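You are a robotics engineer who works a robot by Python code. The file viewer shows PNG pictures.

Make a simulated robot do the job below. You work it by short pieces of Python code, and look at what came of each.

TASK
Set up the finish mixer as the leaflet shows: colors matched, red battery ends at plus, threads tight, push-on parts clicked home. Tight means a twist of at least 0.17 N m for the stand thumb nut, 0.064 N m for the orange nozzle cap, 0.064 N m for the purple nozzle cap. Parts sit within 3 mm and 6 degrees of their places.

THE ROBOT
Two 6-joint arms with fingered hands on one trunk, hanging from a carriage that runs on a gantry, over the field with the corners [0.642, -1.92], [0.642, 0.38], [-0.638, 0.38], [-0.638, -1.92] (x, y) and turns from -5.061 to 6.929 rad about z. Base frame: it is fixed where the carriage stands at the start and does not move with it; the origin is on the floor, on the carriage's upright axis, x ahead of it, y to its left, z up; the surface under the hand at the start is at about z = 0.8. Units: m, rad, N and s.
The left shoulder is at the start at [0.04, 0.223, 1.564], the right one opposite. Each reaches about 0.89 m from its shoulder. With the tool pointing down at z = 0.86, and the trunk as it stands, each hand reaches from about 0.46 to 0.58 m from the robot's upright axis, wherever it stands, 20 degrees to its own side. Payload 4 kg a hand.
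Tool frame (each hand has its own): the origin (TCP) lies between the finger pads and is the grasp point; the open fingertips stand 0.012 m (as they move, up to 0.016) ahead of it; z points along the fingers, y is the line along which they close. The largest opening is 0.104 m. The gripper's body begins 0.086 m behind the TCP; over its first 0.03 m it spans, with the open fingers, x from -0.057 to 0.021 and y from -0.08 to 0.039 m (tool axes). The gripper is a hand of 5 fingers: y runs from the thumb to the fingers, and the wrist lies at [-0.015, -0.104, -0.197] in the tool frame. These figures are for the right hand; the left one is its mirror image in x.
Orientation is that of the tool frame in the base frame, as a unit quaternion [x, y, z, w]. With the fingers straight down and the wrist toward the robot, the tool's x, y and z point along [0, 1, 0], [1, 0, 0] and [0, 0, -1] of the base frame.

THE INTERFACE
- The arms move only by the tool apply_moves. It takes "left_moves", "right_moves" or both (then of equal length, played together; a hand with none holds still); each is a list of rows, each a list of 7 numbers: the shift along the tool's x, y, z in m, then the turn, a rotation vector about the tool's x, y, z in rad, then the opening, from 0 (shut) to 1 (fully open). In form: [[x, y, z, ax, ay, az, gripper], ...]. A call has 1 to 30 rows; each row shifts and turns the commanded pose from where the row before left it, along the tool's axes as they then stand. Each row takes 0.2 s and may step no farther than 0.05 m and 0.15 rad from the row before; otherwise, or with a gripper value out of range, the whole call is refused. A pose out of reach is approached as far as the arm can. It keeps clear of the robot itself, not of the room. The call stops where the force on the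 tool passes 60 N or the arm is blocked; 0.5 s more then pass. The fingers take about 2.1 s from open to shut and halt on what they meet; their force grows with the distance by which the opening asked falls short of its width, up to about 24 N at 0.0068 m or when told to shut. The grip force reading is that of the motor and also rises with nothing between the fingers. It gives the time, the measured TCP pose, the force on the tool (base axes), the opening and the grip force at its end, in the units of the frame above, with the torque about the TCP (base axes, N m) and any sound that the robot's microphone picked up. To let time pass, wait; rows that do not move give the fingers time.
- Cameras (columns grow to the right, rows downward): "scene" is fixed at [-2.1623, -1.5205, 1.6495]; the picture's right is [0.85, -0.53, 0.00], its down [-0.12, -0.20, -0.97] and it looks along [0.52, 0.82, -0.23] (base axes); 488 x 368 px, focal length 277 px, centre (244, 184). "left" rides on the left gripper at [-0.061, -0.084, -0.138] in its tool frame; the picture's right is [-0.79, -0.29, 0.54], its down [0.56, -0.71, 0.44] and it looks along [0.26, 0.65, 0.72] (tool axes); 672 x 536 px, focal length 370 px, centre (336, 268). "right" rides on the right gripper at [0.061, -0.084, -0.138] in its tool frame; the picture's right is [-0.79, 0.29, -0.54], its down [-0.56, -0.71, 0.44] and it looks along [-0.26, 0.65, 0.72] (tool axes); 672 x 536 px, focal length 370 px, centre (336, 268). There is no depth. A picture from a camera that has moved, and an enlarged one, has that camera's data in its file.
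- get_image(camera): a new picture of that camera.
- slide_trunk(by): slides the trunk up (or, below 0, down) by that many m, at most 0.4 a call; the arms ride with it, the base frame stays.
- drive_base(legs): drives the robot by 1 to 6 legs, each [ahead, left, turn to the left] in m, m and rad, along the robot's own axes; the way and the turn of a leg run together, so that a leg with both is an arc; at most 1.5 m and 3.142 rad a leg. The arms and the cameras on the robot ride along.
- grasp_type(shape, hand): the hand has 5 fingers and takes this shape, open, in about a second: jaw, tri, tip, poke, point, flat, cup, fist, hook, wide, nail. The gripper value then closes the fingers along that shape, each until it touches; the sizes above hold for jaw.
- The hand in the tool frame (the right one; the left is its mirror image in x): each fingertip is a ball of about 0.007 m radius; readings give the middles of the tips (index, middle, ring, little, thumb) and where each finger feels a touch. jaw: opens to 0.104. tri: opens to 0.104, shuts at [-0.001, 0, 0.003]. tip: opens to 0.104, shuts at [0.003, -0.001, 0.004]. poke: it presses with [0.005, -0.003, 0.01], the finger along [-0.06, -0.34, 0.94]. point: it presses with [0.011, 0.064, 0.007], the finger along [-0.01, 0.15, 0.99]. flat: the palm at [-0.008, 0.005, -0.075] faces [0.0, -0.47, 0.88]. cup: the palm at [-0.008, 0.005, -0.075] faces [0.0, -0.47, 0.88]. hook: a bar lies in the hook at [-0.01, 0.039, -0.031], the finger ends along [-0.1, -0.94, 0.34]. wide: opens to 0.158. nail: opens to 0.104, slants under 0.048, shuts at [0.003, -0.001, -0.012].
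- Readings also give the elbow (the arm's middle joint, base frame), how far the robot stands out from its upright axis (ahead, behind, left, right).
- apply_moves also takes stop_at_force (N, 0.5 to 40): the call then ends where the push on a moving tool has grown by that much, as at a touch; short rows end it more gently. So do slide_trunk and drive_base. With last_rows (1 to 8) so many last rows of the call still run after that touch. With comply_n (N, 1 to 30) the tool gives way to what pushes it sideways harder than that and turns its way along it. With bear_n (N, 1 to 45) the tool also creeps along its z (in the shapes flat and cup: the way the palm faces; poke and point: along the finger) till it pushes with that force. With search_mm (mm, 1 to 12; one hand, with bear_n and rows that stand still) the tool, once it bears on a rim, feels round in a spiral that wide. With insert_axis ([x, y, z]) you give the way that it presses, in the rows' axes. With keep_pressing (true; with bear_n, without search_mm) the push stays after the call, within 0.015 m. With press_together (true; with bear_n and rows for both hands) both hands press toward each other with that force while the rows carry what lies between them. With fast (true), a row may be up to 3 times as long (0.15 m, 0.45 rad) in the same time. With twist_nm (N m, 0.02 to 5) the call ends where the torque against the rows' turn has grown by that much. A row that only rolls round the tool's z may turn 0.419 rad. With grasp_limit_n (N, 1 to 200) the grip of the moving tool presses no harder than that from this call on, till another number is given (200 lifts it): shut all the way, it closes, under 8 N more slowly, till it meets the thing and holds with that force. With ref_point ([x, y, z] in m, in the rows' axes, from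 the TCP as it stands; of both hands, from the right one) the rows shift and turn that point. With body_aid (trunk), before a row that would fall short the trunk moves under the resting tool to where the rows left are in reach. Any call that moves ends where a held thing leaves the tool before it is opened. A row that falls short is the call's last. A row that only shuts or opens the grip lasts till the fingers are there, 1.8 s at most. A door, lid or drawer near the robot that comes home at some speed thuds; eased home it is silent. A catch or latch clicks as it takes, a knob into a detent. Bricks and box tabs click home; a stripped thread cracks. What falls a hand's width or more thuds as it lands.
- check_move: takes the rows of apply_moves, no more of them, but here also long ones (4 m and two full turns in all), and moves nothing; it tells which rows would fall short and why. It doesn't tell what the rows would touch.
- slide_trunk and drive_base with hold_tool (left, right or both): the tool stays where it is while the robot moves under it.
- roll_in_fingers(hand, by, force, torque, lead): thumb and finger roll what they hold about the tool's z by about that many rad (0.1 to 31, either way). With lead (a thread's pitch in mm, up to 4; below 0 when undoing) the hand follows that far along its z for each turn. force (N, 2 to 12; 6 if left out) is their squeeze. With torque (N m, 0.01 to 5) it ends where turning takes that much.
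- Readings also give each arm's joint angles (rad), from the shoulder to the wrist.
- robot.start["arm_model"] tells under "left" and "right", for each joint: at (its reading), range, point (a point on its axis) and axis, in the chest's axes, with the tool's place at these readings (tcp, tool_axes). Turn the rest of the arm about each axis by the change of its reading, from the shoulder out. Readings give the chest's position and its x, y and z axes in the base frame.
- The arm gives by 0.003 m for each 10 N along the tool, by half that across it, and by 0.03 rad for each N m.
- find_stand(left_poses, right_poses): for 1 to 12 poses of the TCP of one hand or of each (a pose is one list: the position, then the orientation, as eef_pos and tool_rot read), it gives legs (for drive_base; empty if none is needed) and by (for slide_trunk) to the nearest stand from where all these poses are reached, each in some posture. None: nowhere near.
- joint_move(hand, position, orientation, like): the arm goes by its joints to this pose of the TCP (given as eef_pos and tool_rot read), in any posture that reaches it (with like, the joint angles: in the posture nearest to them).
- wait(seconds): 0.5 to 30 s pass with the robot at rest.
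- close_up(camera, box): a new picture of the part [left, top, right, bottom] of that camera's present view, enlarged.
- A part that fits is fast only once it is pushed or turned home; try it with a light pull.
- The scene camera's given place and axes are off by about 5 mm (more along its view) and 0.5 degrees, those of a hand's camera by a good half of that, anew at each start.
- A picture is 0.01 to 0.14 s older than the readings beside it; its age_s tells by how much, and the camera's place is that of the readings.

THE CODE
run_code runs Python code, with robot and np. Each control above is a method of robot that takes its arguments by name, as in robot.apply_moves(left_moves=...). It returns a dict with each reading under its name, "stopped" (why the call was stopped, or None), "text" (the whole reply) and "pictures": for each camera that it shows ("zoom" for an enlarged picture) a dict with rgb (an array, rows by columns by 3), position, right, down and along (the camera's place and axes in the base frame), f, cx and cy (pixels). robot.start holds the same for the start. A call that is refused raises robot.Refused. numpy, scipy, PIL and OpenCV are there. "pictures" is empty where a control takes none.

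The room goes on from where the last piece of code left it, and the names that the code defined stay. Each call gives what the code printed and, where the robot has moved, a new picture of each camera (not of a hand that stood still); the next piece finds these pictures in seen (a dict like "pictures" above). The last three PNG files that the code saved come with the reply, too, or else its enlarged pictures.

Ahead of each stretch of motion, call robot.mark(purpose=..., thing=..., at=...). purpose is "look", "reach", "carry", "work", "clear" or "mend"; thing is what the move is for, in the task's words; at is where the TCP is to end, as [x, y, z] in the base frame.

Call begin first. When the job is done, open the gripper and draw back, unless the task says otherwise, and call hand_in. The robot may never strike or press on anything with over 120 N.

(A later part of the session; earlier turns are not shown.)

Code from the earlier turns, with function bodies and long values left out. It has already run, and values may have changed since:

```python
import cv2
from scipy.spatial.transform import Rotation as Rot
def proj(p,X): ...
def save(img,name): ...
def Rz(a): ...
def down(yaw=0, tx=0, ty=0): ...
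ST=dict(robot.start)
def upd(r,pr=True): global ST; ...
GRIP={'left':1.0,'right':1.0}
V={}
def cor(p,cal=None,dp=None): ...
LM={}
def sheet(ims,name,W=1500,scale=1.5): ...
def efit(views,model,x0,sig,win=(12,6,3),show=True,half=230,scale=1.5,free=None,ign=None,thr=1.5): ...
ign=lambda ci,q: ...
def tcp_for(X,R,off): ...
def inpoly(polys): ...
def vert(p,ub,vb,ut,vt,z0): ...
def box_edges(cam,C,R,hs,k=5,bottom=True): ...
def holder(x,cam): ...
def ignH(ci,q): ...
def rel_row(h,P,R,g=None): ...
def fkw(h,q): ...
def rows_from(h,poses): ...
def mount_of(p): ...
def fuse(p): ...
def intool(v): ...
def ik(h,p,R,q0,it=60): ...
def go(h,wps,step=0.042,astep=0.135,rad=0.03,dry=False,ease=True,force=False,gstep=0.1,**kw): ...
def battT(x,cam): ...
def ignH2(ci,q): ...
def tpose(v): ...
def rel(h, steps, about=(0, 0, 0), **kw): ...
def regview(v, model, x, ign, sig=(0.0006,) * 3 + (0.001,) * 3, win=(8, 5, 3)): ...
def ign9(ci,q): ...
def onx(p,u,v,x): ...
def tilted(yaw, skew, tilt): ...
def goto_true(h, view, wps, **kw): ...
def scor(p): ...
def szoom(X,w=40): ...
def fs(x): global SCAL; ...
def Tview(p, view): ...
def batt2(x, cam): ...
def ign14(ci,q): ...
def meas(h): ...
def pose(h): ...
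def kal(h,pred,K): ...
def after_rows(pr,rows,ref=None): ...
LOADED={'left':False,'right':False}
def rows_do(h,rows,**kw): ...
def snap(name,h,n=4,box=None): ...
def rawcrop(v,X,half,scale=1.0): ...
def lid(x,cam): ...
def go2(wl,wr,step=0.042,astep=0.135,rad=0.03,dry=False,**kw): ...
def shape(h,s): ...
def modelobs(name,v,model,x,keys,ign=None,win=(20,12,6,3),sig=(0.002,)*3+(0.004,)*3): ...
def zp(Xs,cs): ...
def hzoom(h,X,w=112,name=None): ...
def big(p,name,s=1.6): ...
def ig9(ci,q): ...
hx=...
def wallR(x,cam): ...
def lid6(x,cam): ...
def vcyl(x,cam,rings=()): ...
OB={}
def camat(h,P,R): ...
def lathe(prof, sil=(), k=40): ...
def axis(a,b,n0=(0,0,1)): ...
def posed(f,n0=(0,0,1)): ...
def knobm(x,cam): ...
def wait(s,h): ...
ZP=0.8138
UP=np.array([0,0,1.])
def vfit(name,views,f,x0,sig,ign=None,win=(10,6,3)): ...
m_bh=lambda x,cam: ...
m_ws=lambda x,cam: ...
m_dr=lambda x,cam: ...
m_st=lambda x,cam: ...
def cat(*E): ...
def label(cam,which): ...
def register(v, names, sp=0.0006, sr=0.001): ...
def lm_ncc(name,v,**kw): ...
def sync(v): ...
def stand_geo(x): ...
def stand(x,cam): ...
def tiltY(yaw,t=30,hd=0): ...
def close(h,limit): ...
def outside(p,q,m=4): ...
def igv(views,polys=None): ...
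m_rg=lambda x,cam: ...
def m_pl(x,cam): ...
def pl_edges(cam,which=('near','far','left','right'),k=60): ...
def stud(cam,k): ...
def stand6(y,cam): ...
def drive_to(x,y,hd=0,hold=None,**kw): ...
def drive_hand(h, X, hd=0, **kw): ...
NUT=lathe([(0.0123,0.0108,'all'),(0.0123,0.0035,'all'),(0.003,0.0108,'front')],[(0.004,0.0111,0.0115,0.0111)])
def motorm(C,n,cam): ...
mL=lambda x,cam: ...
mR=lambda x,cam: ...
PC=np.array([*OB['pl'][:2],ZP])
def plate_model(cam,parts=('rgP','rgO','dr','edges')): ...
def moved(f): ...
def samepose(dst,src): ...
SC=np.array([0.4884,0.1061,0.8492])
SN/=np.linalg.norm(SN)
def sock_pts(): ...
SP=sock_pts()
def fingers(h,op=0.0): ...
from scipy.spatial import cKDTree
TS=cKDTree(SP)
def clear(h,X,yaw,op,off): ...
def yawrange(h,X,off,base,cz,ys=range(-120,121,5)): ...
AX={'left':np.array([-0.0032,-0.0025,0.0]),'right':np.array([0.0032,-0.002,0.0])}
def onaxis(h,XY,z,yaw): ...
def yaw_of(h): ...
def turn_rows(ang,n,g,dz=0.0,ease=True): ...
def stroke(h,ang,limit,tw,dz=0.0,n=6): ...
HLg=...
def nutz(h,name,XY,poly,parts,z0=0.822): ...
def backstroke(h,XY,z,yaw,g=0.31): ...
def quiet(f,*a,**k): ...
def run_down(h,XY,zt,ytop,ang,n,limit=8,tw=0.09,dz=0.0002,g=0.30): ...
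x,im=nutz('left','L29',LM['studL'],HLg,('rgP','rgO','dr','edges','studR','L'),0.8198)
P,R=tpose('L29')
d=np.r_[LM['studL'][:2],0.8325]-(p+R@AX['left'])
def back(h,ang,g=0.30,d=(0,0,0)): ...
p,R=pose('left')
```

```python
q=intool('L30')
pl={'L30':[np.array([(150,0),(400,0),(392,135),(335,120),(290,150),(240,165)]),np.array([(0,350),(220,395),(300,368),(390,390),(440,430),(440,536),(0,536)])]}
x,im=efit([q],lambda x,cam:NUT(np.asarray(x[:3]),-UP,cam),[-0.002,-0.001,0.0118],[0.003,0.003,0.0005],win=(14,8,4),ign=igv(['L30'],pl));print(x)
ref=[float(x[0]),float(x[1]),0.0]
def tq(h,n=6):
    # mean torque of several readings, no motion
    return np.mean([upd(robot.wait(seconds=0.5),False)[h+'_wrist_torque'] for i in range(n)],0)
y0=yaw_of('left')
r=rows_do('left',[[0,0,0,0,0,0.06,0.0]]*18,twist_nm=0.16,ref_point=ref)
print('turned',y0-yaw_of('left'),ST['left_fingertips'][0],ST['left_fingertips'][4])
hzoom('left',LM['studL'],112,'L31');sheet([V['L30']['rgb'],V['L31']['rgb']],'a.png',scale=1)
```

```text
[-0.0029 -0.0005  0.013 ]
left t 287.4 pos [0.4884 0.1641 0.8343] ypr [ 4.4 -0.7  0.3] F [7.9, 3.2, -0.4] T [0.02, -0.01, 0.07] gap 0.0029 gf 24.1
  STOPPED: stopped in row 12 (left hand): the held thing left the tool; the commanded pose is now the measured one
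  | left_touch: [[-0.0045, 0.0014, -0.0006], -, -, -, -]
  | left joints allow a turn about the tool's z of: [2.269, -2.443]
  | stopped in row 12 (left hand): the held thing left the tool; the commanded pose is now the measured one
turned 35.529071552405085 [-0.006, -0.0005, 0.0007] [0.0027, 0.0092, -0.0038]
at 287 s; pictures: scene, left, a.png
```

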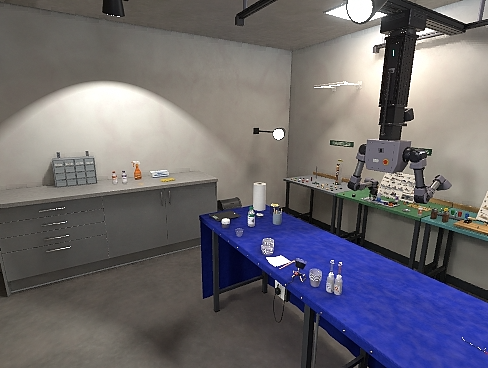

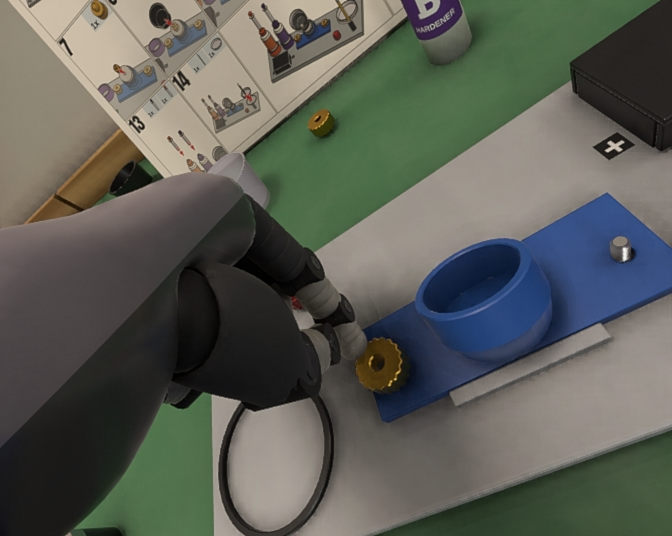

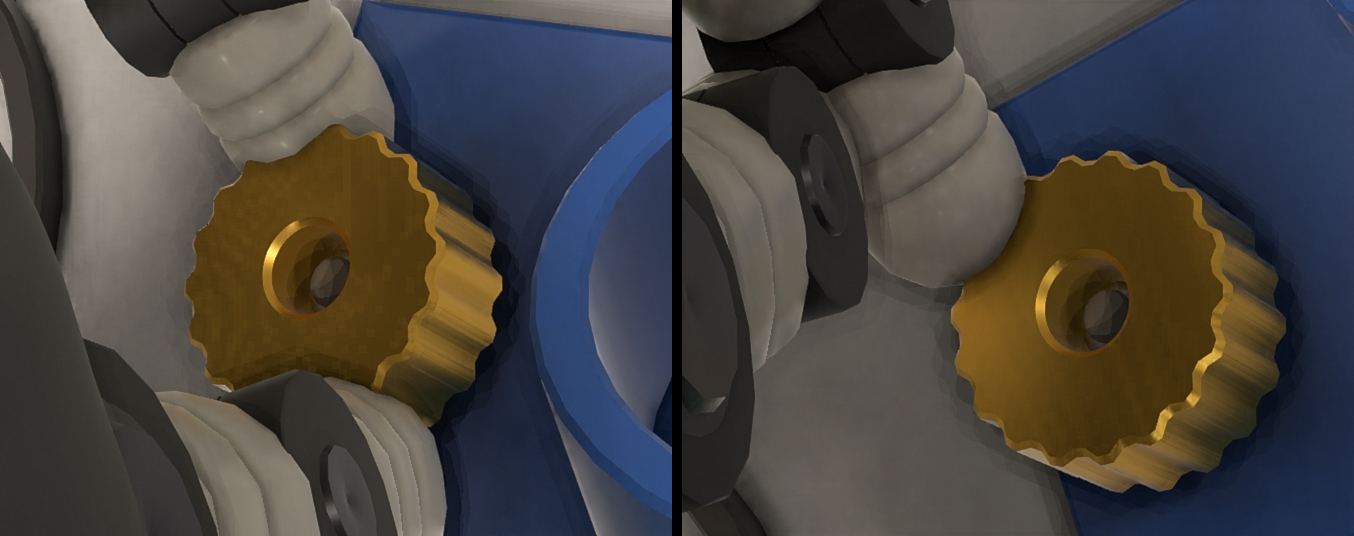

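```python
GRIP['left']=0.0
AT={'left':np.array([0.001,-0.0015,0.0037]),'right':np.array([-0.001,-0.0015,0.0037])}
R=down(35,-6);Pn=tcp_for([*LM['studL'][:2],0.8278],R,AT['left'])
robot.mark(purpose='mend',thing='stand thumb nut',at=list(Pn))
p,R0=pose('left')
go('left',[(p+[0.002,0.001,0.012],R0,0.0),(Pn+[0,0,0.035],down(20,-6),0.3)],rad=0.008,step=0.02)
shape('left','tri')
go('left',[(Pn+[0,0,0.03],down(25,-6),0.5),(Pn+[0,0,0.016],R,0.33)],rad=0.008)
wait(0.5,'left')
snap('L32','left');big(V['L32'],'a.png',0.5);print(ST['left_fingertips'])
```

```text
left t 288.9 pos [0.4812 0.1542 0.8653] ypr [20.4 -5.8 -0.1] F [-0.3, 0.3, 0.8] T [0.01, 0.0, -0.02] gap 0.0293 gf 0.1
  | left joints allow a turn about the tool's z of: [2.443, -1.92]
left tri 0.1014 [[-0.011, 0.0576, 0.0039], [0.0096, 0.0527, 0.0052], [0.0261, -0.0076, -0.0544], [0.042, -0.0097, -0.0616], [0.0004, -0.0591, 0.0016]]
left t 291.9 pos [0.4843 0.1556 0.8478] ypr [34.8 -5.9  0.1] F [-0.6, 0.2, 0.6] T [0.0, -0.03, 0.02] gap 0.0352 gf 0.0
  | left joints allow a turn about the tool's z of: [2.793, -1.92]
left t 292.4 pos [0.4843 0.1556 0.8478] ypr [34.8 -5.9  0.1] F [0.6, 0.0, 0.6] T [0.0, 0.02, -0.02] gap 0.0361 gf 0.0
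  | left_mean force: [0.39, -0.08, -0.15]
  | right_mean force: [0.1, 0.2, 0.51]
  tips [-0.0083, 0.024, 0.0042] [0.0101, 0.025, 0.004] [0.0003, -0.024, 0.0032]
[[-0.0083, 0.024, 0.0042], [0.0101, 0.025, 0.004], [0.0254, -0.0074, -0.0559], [0.042, -0.0097, -0.0616], [0.0003, -0.024, 0.0032]]
at 292 s; pictures: scene, left, a.png
```

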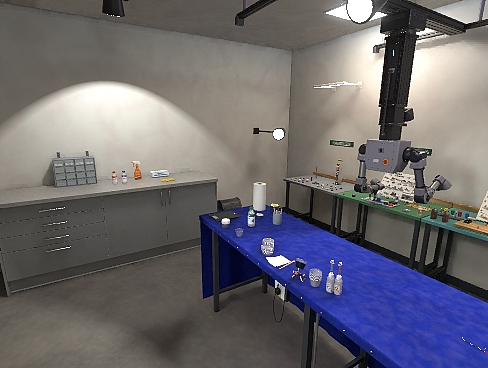

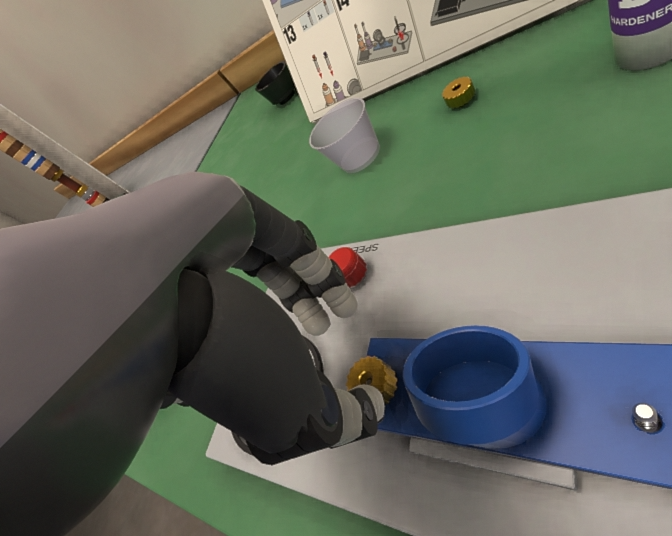

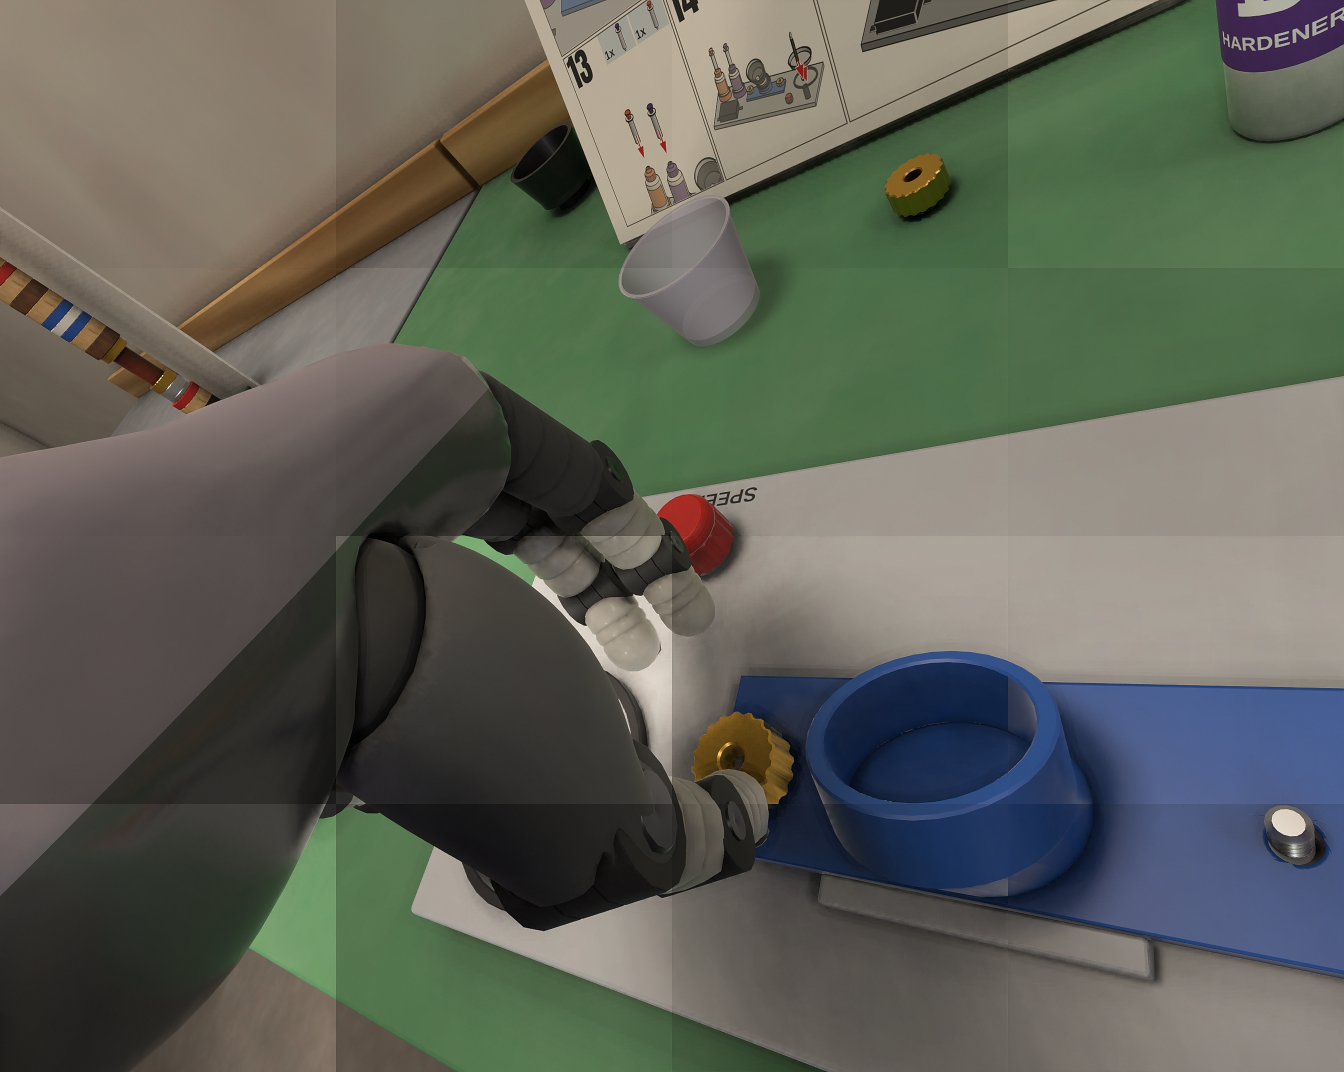

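```python
HL3=np.array([(0,440),(380,335),(480,365),(620,440),(660,490),(720,600),(715,640),(660,680),(650,740),(700,772),(745,765),(775,800),(770,850),(740,885),(530,935),(320,825),(130,1072),(0,1072)])/0.5
x,im=nutz('left','L32',LM['studL'],HL3,('edges','studR'),0.8198);sheet(im,'a.png',scale=1)
P,R=tpose('L32');print(P, P+R@AT['left']);print(P+np.array(ST['left_fingertips'])@R.T-[*LM['studL'][:2],0])
print(R.T@(np.r_[LM['studL'][:2],0.8278]-P))
```

```text
L32 dp [ 0.0083 -0.1284  0.      0.0108  0.0007  0.0033]
nut [ 0.4833  0.1562  0.819  -0.0406  0.0111]
[0.4843 0.1555 0.8478] [0.4828 0.1557 0.844 ]
[[ 0.0256  0.0064  0.8461]
 [ 0.0159  0.0221  0.8464]
 [-0.0243  0.0126  0.9027]
 [-0.0361  0.0245  0.9082]
 [-0.0186 -0.0139  0.8422]]
[ 0.001  -0.0024  0.0199]
at 292 s; pictures: a.png
```

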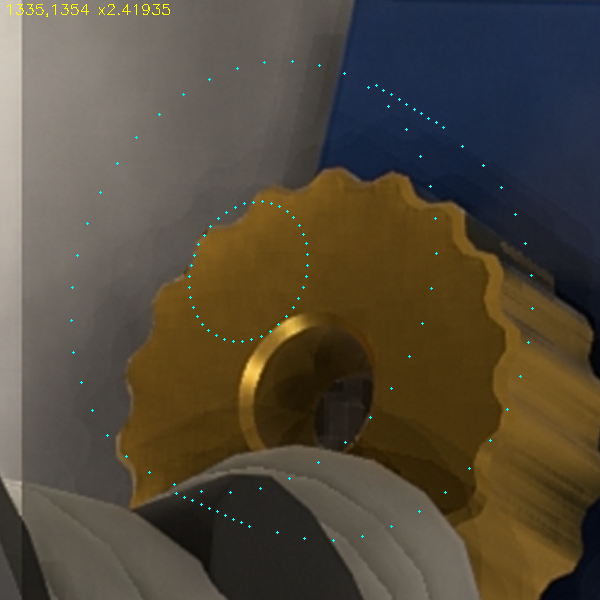

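```python
snap('R40','right');V['L32']['dp']=np.zeros(6)
ims=[]
for v in('L32','R40'):
    p=cor(V[v]);Pm,_=plate_model(p['position'],('rgP','rgO','dr','edges','bh','R','studR'));I=p['rgb'].copy()
    for a in proj(p,Pm):
        if np.abs(a).max()<1e4: cv2.circle(I,(int(a[0]),int(a[1])),2,(0,255,255),-1)
    Pm,_=NUT(OB['nut2'][:3],UP,p['position'])
    for a in proj(p,Pm): cv2.circle(I,(int(a[0]),int(a[1])),1,(0,255,255),-1)
    ims.append(I)
save(cv2.resize(ims[0][200:,400:],None,fx=0.6,fy=0.6,interpolation=cv2.INTER_AREA),'a.png');save(ims[1][400:1400,250:1350],'b.png')
```

```text
at 292 s; pictures: a.png, b.png
```

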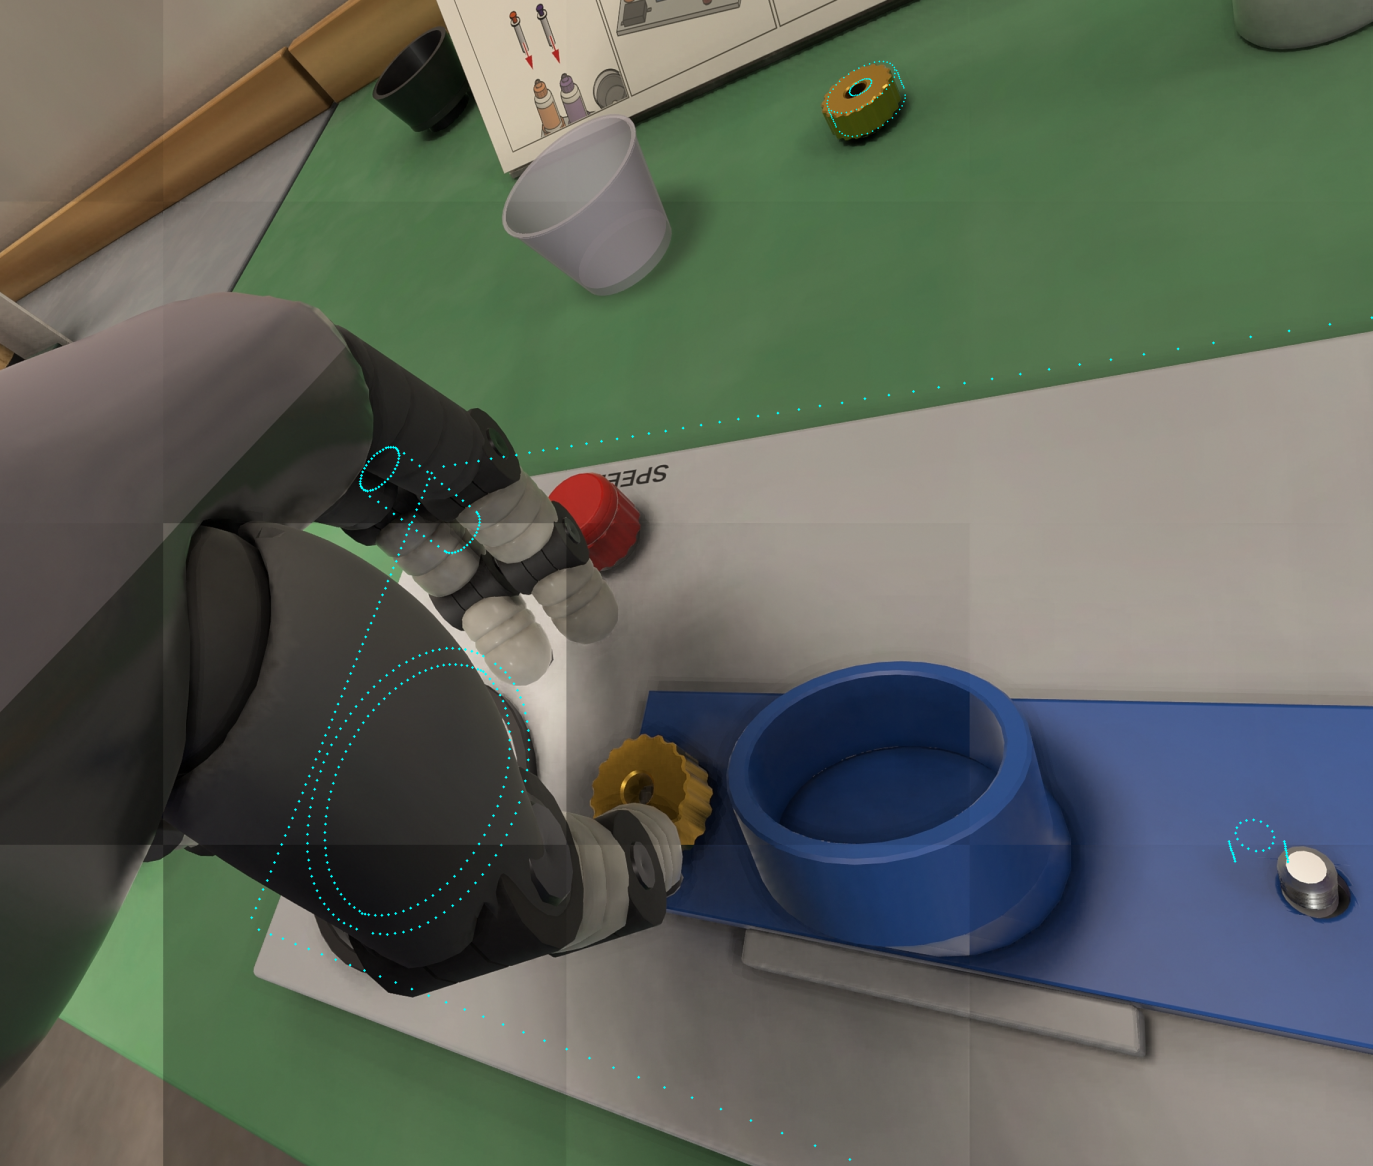

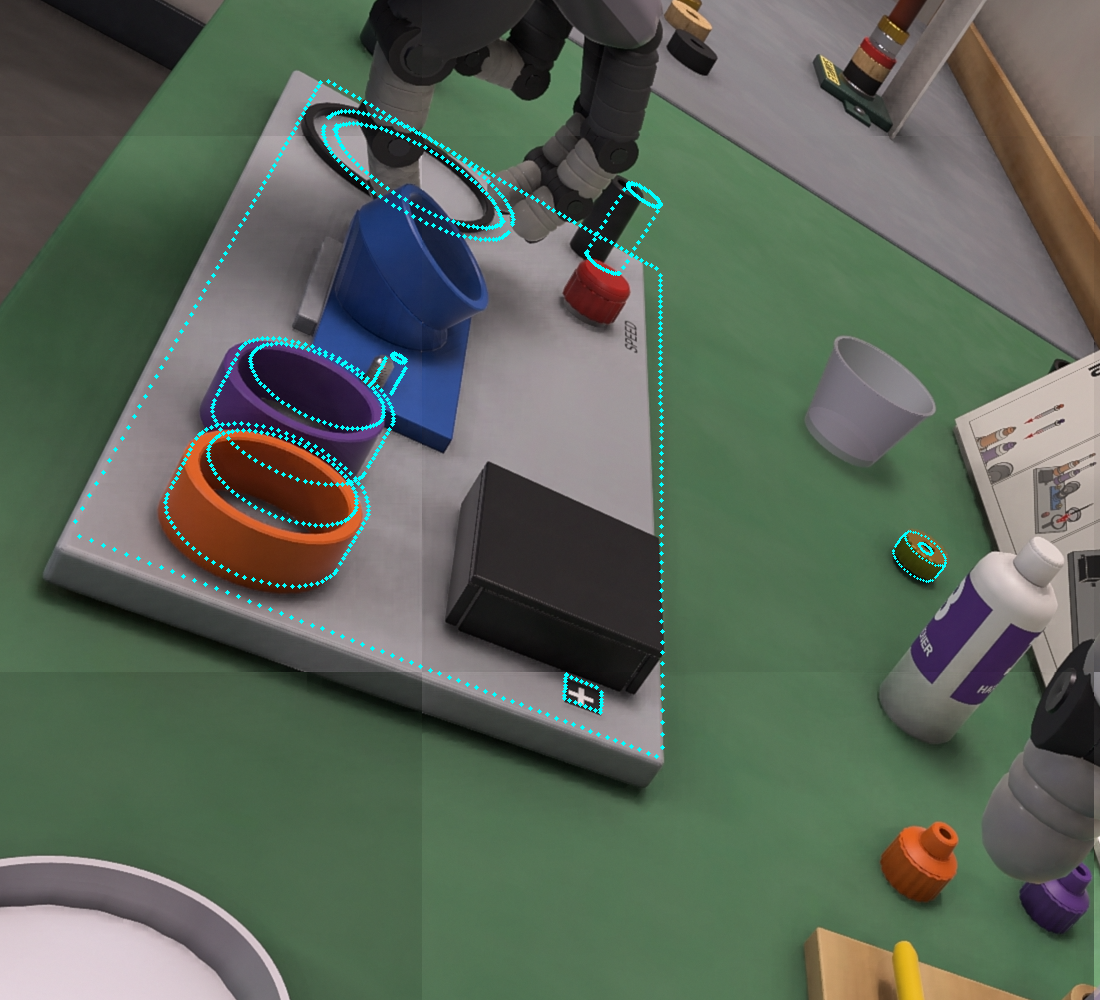

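```python
HR2=np.array([(360,0),(670,0),(660,160),(580,225),(500,245),(490,170),(420,190),(490,300),(450,350),(340,320),(370,190)])+[250,400]
vs=['L32','R40'];pl={'L32':[HL3],'R40':[HR2]}
x,im=efit(vs,moved(lambda cam:plate_model(cam,('rgP','rgO','dr','edges','R','studR'))),[-0.006,-0.002,0.03],[0.005,0.005,0.03],win=(25,14,8,4),ign=igv(vs,pl));print(x)
def shift_plate(x):
    global PC,hx,SC,SN,SP,TS
    E=Rz(x[2]);t=np.array([x[0],x[1],0]);f=lambda q:(E@(np.r_[q[:2],0]-[*PC[:2],0])+[*PC[:2],0]+t)[:2]
    for k in('rgP','rgO','dr','bh','ws','pl'): OB[k]=np.array(OB[k]);OB[k][:2]=f(OB[k])
    OB['pl'][2]+=x[2]
    for k in('studL','studR'): LM[k]=np.r_[f(LM[k]),LM[k][2]]
    hx=np.array(hx);hx[:2]=f(hx);hx[3]+=x[2]
    SC=np.r_[f(SC),SC[2]];SN=E@SN;SP=np.c_[np.array([f(q) for q in SP]),SP[:,2]];TS=cKDTree(SP)
    PC=np.array([*OB['pl'][:2],ZP]);print('plate',OB['pl'],'studs',LM['studL'],LM['studR'])
shift_plate(x)
def overlay(v,models,box=None,fx=1.0):
    p=cor(V[v]);I=p['rgb'].copy()
    for m in models:
        for a in proj(p,m(p['position'])[0]):
            if np.abs(a).max()<1e4: cv2.circle(I,(int(a[0]),int(a[1])),2 if fx<0.8 else 1,(0,255,255),-1)
    if box: I=I[box[1]:box[3],box[0]:box[2]]
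    return cv2.resize(I,None,fx=fx,fy=fx,interpolation=cv2.INTER_AREA)
ms=[lambda c:plate_model(c,('rgP','rgO','dr','edges','bh','R','studR')),lambda c:NUT(np.r_[LM['studL'][:2],0.8197],UP,c),lambda c:NUT(OB['nut2'][:3],UP,c)]
save(overlay('L32',ms,(400,200,2688,2144),0.6),'a.png');save(overlay('R40',ms,(250,400,1350,1400)),'b.png')
```

```text
[-0.0053 -0.0042  0.0299]
plate [0.4992 0.1018 0.0123 0.0752 0.1714] studs [0.4766 0.1513 0.8287] [0.4778 0.0514 0.8289]
at 292 s; pictures: a.png, b.png
```

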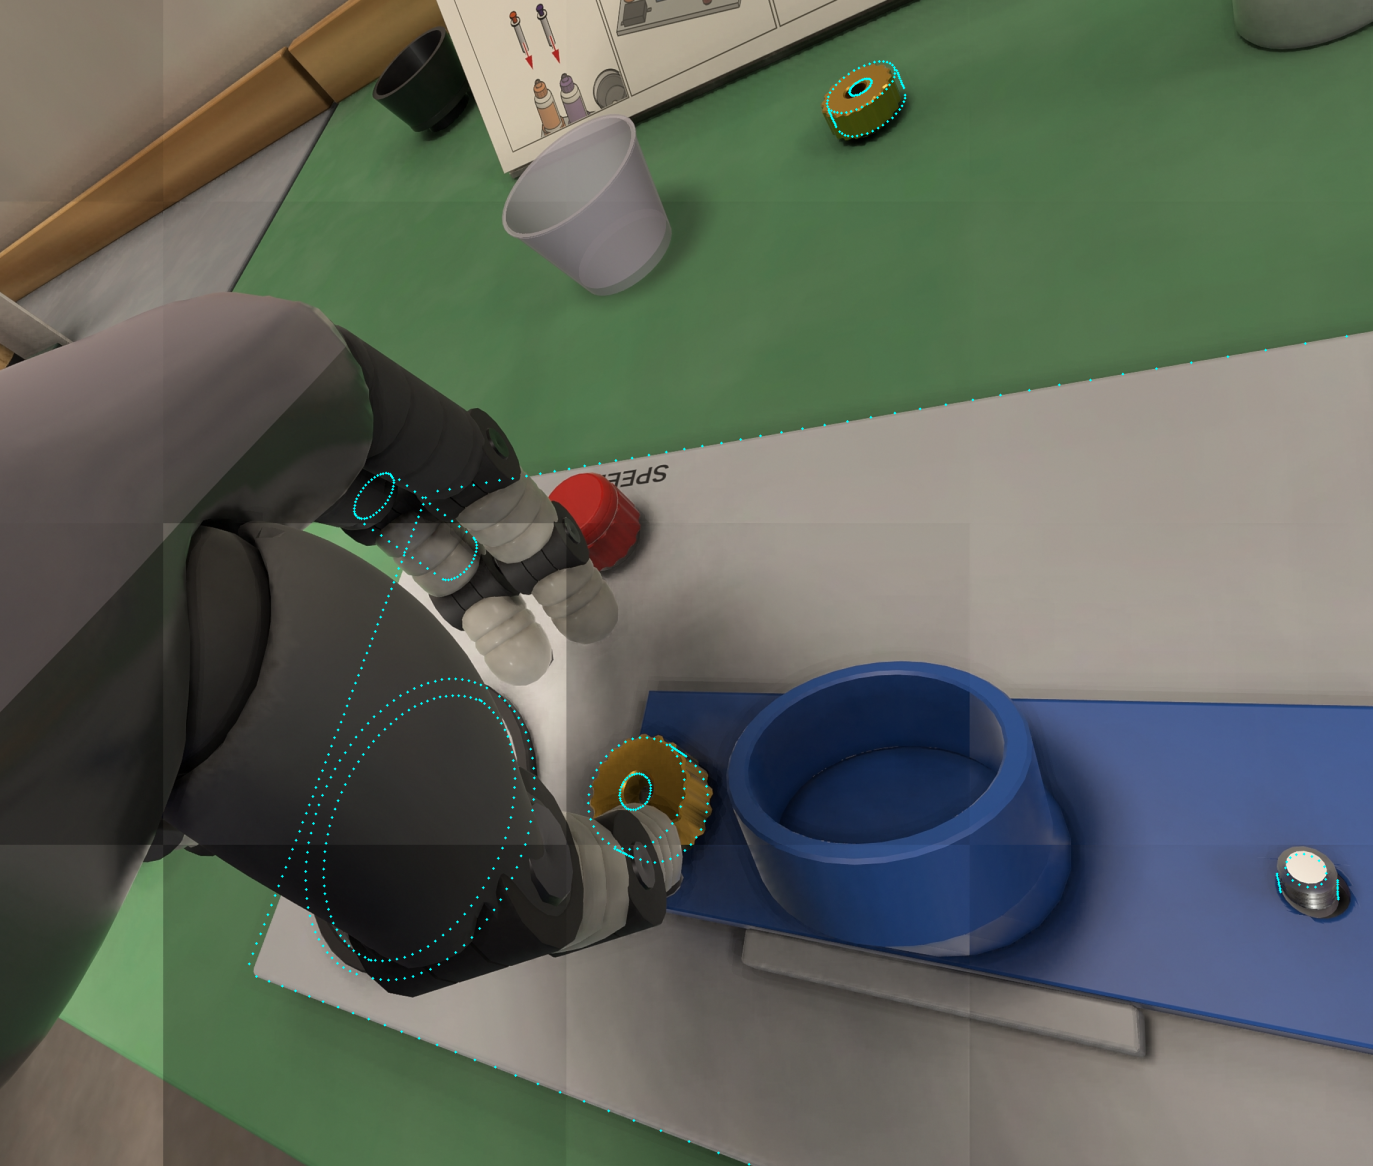

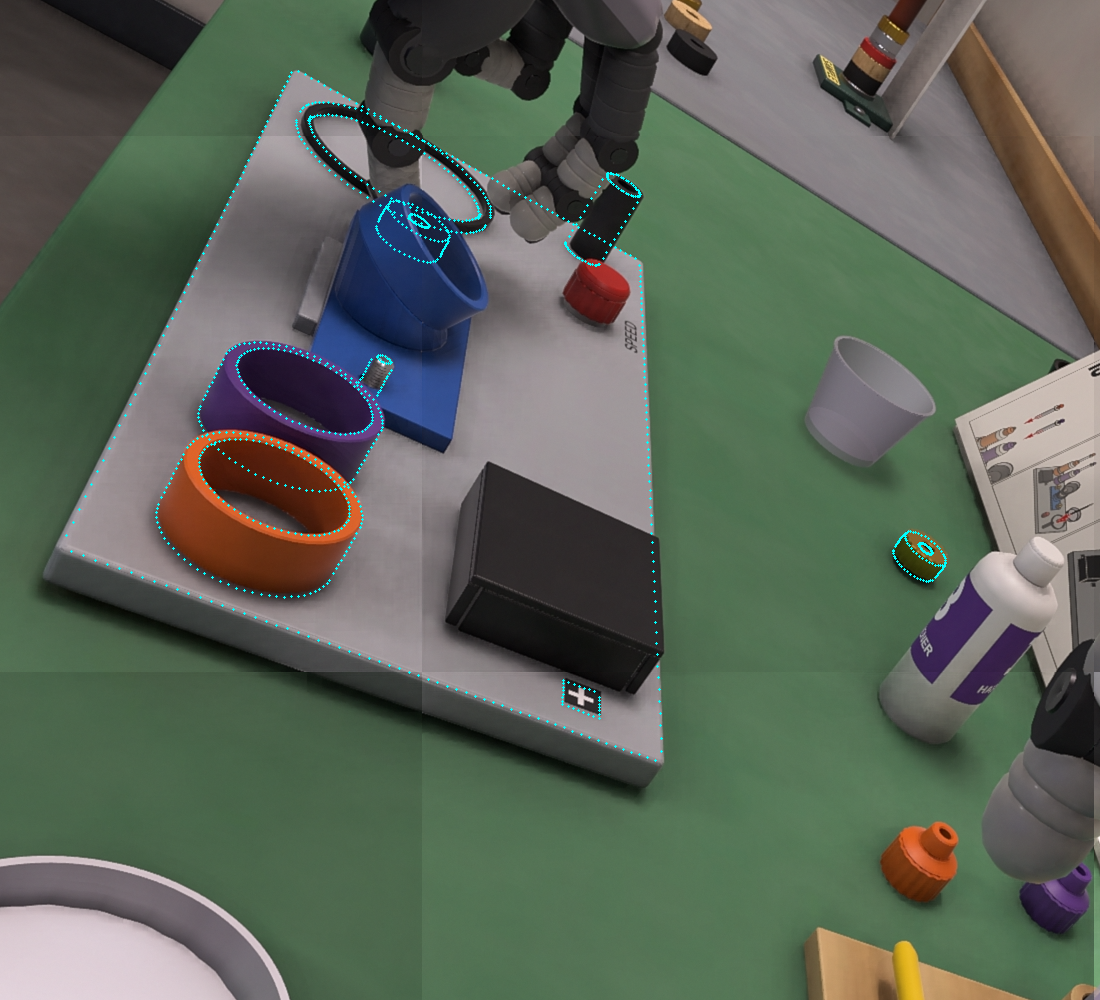

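```python
x,im=nutz('left','L32',LM['studL'],HL3,('edges','studR'),0.8198);sync('L32')
AT={'left':np.array([0.001,0.0,0.0037]),'right':np.array([-0.001,0.0,0.0037])}
R=down(35,-3.5);Pn=tcp_for([*LM['studL'][:2],0.8275],R,AT['left'])
robot.mark(purpose='mend',thing='stand thumb nut',at=list(Pn))
go('left',[(Pn+[0,0,0.013],R,0.31),(Pn+[0,0,0.004],R,0.30)],step=0.006,rad=0.003,stop_at_force=3)
go('left',[(Pn+[0,0,-0.001],R,0.30)],step=0.0012,ease=False,stop_at_force=1.5)
r=close('left',200)
hzoom('left',LM['studL'],112,'L33');save(V['L33']['rgb'],'a.png')
q=intool('L33')
x,im=efit([q],lambda x,cam:NUT(np.asarray(x[:3]),pose('left')[1].T@UP,cam),[0.001,0,0.0118],[0.003,0.003,0.001],win=(14,8,4));print(x);sheet(im,'b.png',scale=1)
```

```text
L32 dp [-0.1952  0.0347  0.0096  0.7994 -3.4706 -2.3715]
nut [0.4768 0.1512 0.8186 0.0154 0.0208]
left t 293.7 pos [0.4776 0.1506 0.8354] ypr [35.  -3.3 -0. ] F [-0.2, 0.3, 0.0] T [-0.03, -0.02, -0.03] gap 0.0291 gf 0.1
  | left joints allow a turn about the tool's z of: [2.793, -1.92]
left t 295.2 pos [0.4767 0.1489 0.8323] ypr [35.1 -3.1 -0.1] F [-0.7, 0.4, 0.3] T [0.01, 0.0, -0.04] gap 0.0291 gf 0.0
  STOPPED: stopped in row 5 (left hand): the force on the tool changed by as much as was asked; the commanded pose now lies on the row's line, as far along as the tool got
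  | left joints allow a turn about the tool's z of: [2.793, -1.92]
  | stopped in row 5 (left hand): the force on the tool changed by as much as was asked; the commanded pose now lies on the row's line, as far along as the tool got
left t 297.1 pos [0.4768 0.1488 0.8323] ypr [35.1 -3.1 -0.1] F [0.6, -0.5, -0.1] T [-0.03, 0.02, -0.03] gap 0.0135 gf 16.4
  | left_mean force: [0.46, -0.38, 0.28]
  | left_touch: [[-0.0034, 0.0087, 0.0038], [0.0082, 0.0074, 0.0027], -, -, [-0.0006, -0.011, 0.0021]]
  | right_mean force: [0.17, -0.12, -0.26]
  | left joints allow a turn about the tool's z of: [2.793, -1.92]
  tips [-0.0067, 0.0114, 0.0039] [0.0099, 0.0126, 0.003] [0.0009, -0.0155, 0.0028]
[0.0022 0.0006 0.0149]
at 297 s; pictures: scene, left, a.png, b.png
```

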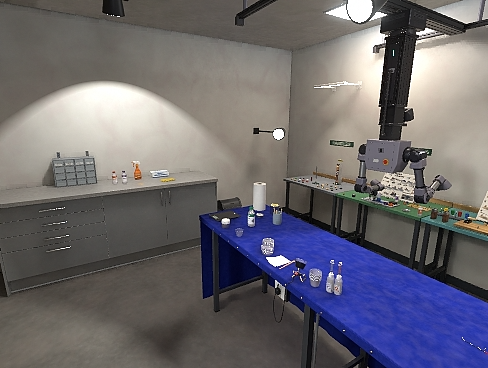

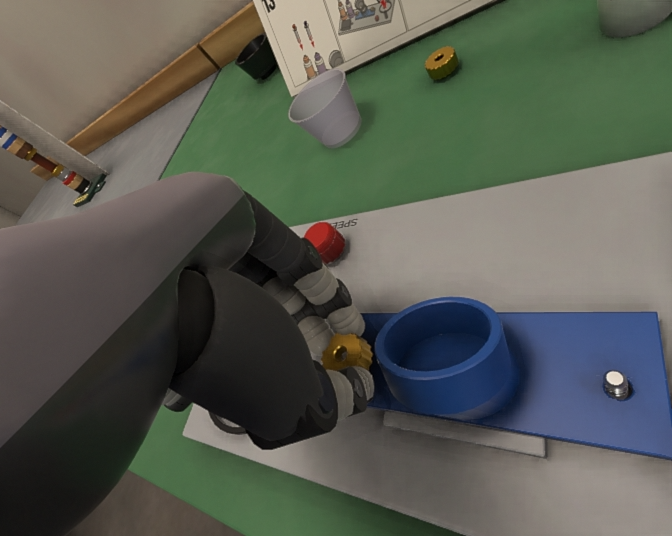

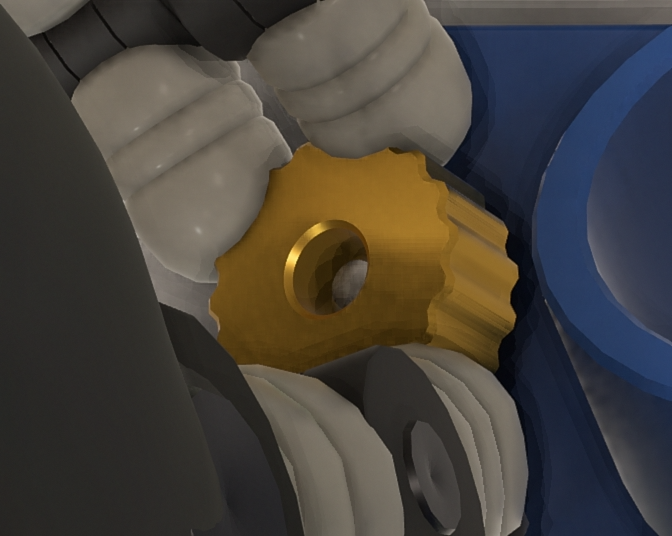

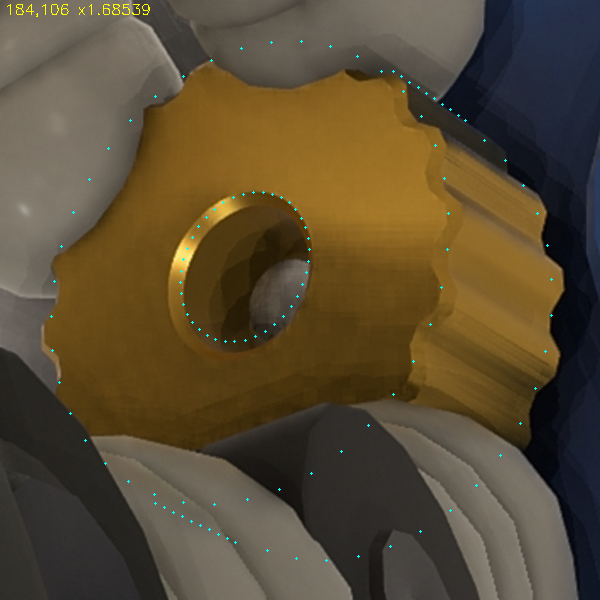

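```python
rows_do('left',[[0,0,0,0,0,0,0.25]])
print(ST['left_fingertips'])
rel('left',[([0,0,-0.003],0)],step=0.001,ease=False,stop_at_force=3)
r=close('left',200)
hzoom('left',LM['studL'],112,'L33');save(V['L33']['rgb'],'a.png')
q=intool('L33')
pl={'L33':[np.array([(0,0),(480,0),(470,150),(400,155),(300,160),(270,220),(215,280),(0,280)]),np.array([(0,330),(240,355),(390,335),(500,360),(540,440),(540,536),(0,536)])]}
x,im=efit([q],lambda x,cam:NUT(np.asarray(x[:3]),pose('left')[1].T@UP,cam),[0.001,0,0.0118],[0.003,0.003,0.001],win=(14,8,4),ign=igv(['L33'],pl));print(x);sheet(im,'b.png',scale=1)
```

```text
left t 298.6 pos [0.4767 0.1488 0.8323] ypr [35.1 -3.1 -0.1] F [0.2, -0.2, 0.8] T [0.0, 0.03, 0.0] gap 0.0277 gf 0.1
  | left_mean force: [0.22, -0.31, 0.07]
  | right_mean force: [0.17, 0.17, -0.14]
  | left joints allow a turn about the tool's z of: [2.793, -1.92]
[[-0.0068, 0.0202, 0.0043], [0.01, 0.0196, 0.0042], [0.026, -0.0068, -0.0566], [0.0419, -0.0096, -0.0633], [-0.0002, -0.0218, 0.0032]]
left t 299.8 pos [0.4768 0.1491 0.832 ] ypr [35.  -3.  -0.1] F [0.0, -0.4, -0.1] T [0.0, 0.0, -0.02] gap 0.0279 gf 0.2
  STOPPED: stopped in row 3 (left hand): the force on the tool changed by as much as was asked; the commanded pose now lies on the row's line, as far along as the tool got
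  | left joints allow a turn about the tool's z of: [2.793, -1.92]
  | stopped in row 3 (left hand): the force on the tool changed by as much as was asked; the commanded pose now lies on the row's line, as far along as the tool got
left t 301.9 pos [0.4768 0.149  0.832 ] ypr [35.1 -3.1 -0.1] F [0.1, -0.9, 1.3] T [0.02, 0.02, -0.04] gap 0.014 gf 17.0
  | left_mean force: [0.19, -0.28, 0.32]
  | left_touch: [[-0.004, 0.009, 0.0034], [0.0083, 0.0077, 0.0041], -, -, [0.0001, -0.0111, 0.0028]]
  | right_mean force: [0.01, 0.22, -0.09]
  | left joints allow a turn about the tool's z of: [2.793, -1.92]
  tips [-0.0067, 0.0127, 0.004] [0.0102, 0.0122, 0.004] [0.0005, -0.0168, 0.0024]
[ 0.0009 -0.0009  0.0126]
at 302 s; pictures: scene, a.png, b.png
```

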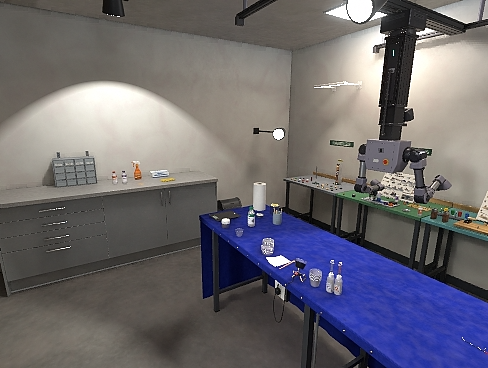

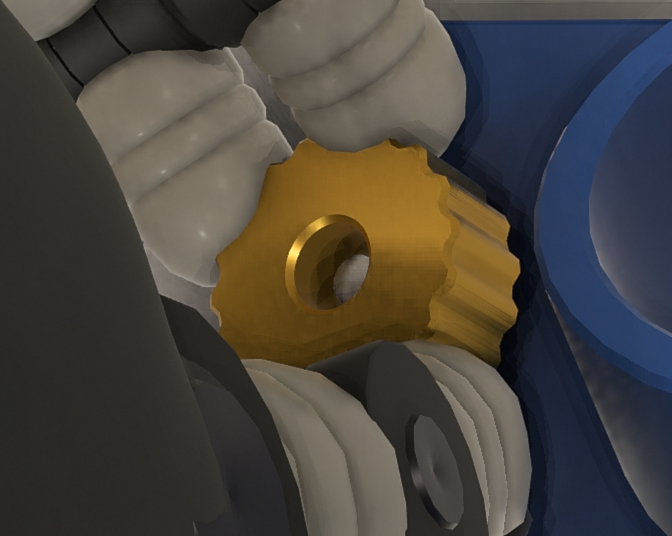

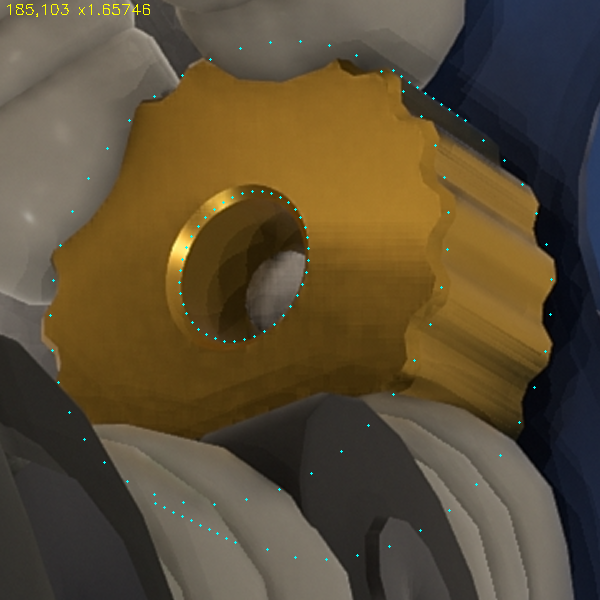

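```python
ref=[float(x[0]),float(x[1]),0.004]
def tighten(h,ref,goal,maxdeg,stepdeg=5,fmax=5.5):
    y0=yaw_of(h);log=[]
    while y0-yaw_of(h)<maxdeg:
        rv=pose(h)[1].T@np.array([0,0,-np.radians(stepdeg)/2])
        r=quiet(rows_do,h,[[0,0,0,*map(float,rv),0.0]]*2,ref_point=ref)
        p,R=pose(h);F=np.array(ST[h+'_ft_force']);T=np.array(ST[h+'_wrist_torque']);Tz=(T-np.cross(R@np.array(ref),F))[2];tp=ST[h+'_fingertips'];log.append(Tz)
        print('%.0f Tz %.3f'%(y0-yaw_of(h),Tz),'F',F,'gf',ST[h+'_grip_force'],tp[0],tp[1],tp[4],r['stopped'] or '',[l for l in r['text'].split('\n') if 'heard' in l])
        if r['stopped'] or np.linalg.norm(F[:2])>fmax or Tz>=goal: break
    return log
robot.mark(purpose='work',thing='stand thumb nut',at=list(pose('left')[0]))
log=tighten('left',ref,0.22,30)
hzoom('left',LM['studL'],112,'L34');sheet([V['L33']['rgb'],V['L34']['rgb']],'a.png',scale=1)
```

```text
5 Tz -0.002 F [-0.7 -1.6  1.8] gf 16.8 [-0.0067, 0.0127, 0.004] [0.0102, 0.0122, 0.004] [-0.0005, -0.0165, 0.0037]  []
10 Tz 0.072 F [-0.2  1.7  0.3] gf 24.3 [-0.0067, 0.0127, 0.004] [0.0104, 0.0102, 0.0045] [-0.0019, -0.016, 0.0033]  []
15 Tz 0.120 F [-1.8  1.7  0.8] gf 24.1 [-0.0067, 0.0127, 0.004] [0.0103, 0.0114, 0.0037] [-0.0028, -0.0153, 0.0023]  []
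20 Tz 0.160 F [-0.7  1.   0. ] gf 24.7 [-0.0067, 0.0127, 0.004] [0.0103, 0.0114, 0.0037] [-0.0026, -0.015, 0.002]  []
25 Tz 0.139 F [-2.2  1.   1.1] gf 24.0 [-0.0067, 0.0127, 0.004] [0.0103, 0.0114, 0.0037] [-0.0026, -0.015, 0.002]  []
30 Tz 0.219 F [-2.8  1.4 -0.2] gf 23.9 [-0.0067, 0.0127, 0.004] [0.0103, 0.0114, 0.0037] [-0.001, -0.0152, 0.0017]  []
34 Tz 0.237 F [-2.6 -0.4 -0.2] gf 23.9 [-0.0067, 0.0127, 0.004] [0.0096, 0.0105, 0.0047] [-0.001, -0.0152, 0.0017]  []
at 307 s; pictures: scene, left, a.png
```

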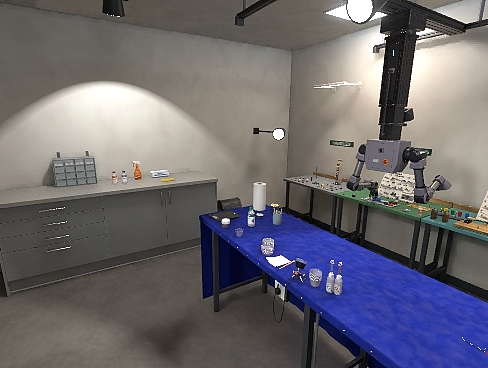

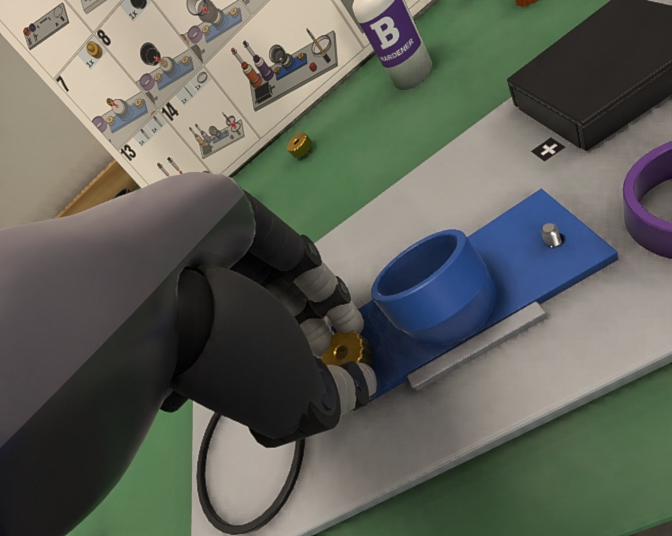

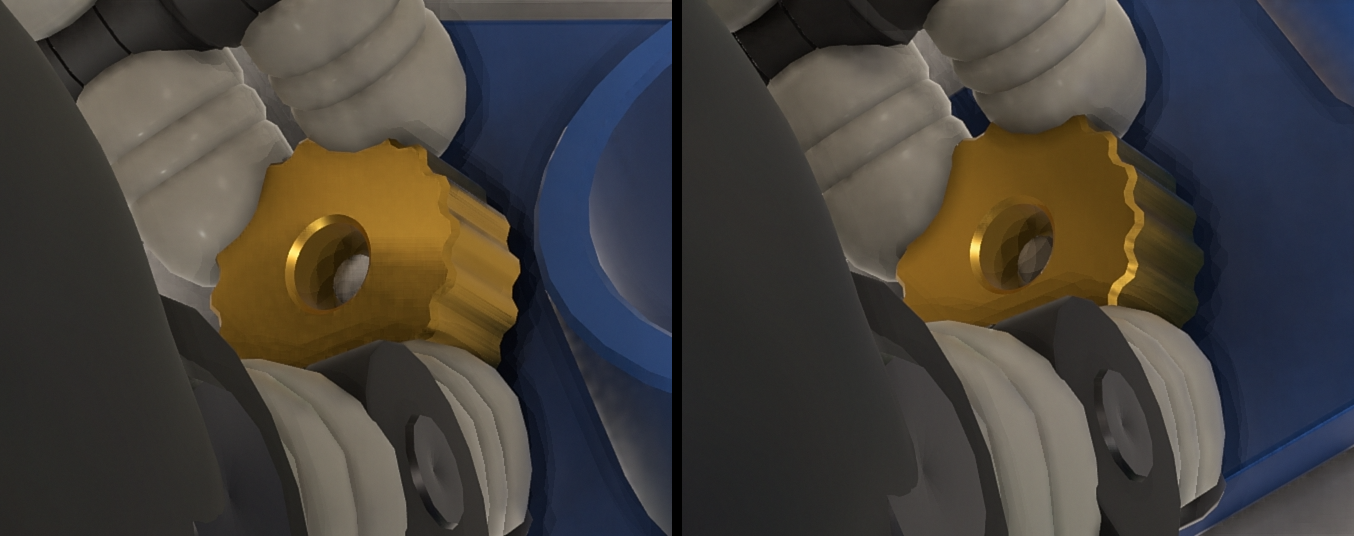

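```python
def tzmean(h,ref,n=3):
    o=[]
    for i in range(n):
        upd(robot.wait(seconds=0.5),False);R=pose(h)[1];F=np.array(ST[h+'_mean force']);o.append((np.array(ST[h+'_wrist_torque'])-np.cross(R@np.array(ref),F))[2])
    print(np.round(o,3),np.mean(o),F,ST.get(h+'_touch'));return np.mean(o)
tzmean('left',ref)
```

```text
[0.239 0.198 0.259] 0.231903476476462 [-2.3   1.12  0.56] [[-0.0052, 0.0085, 0.0028], [0.0067, 0.0096, 0.0031], None, None, [0.0007, -0.0105, 0.0034]]
at 309 s; pictures: scene
```

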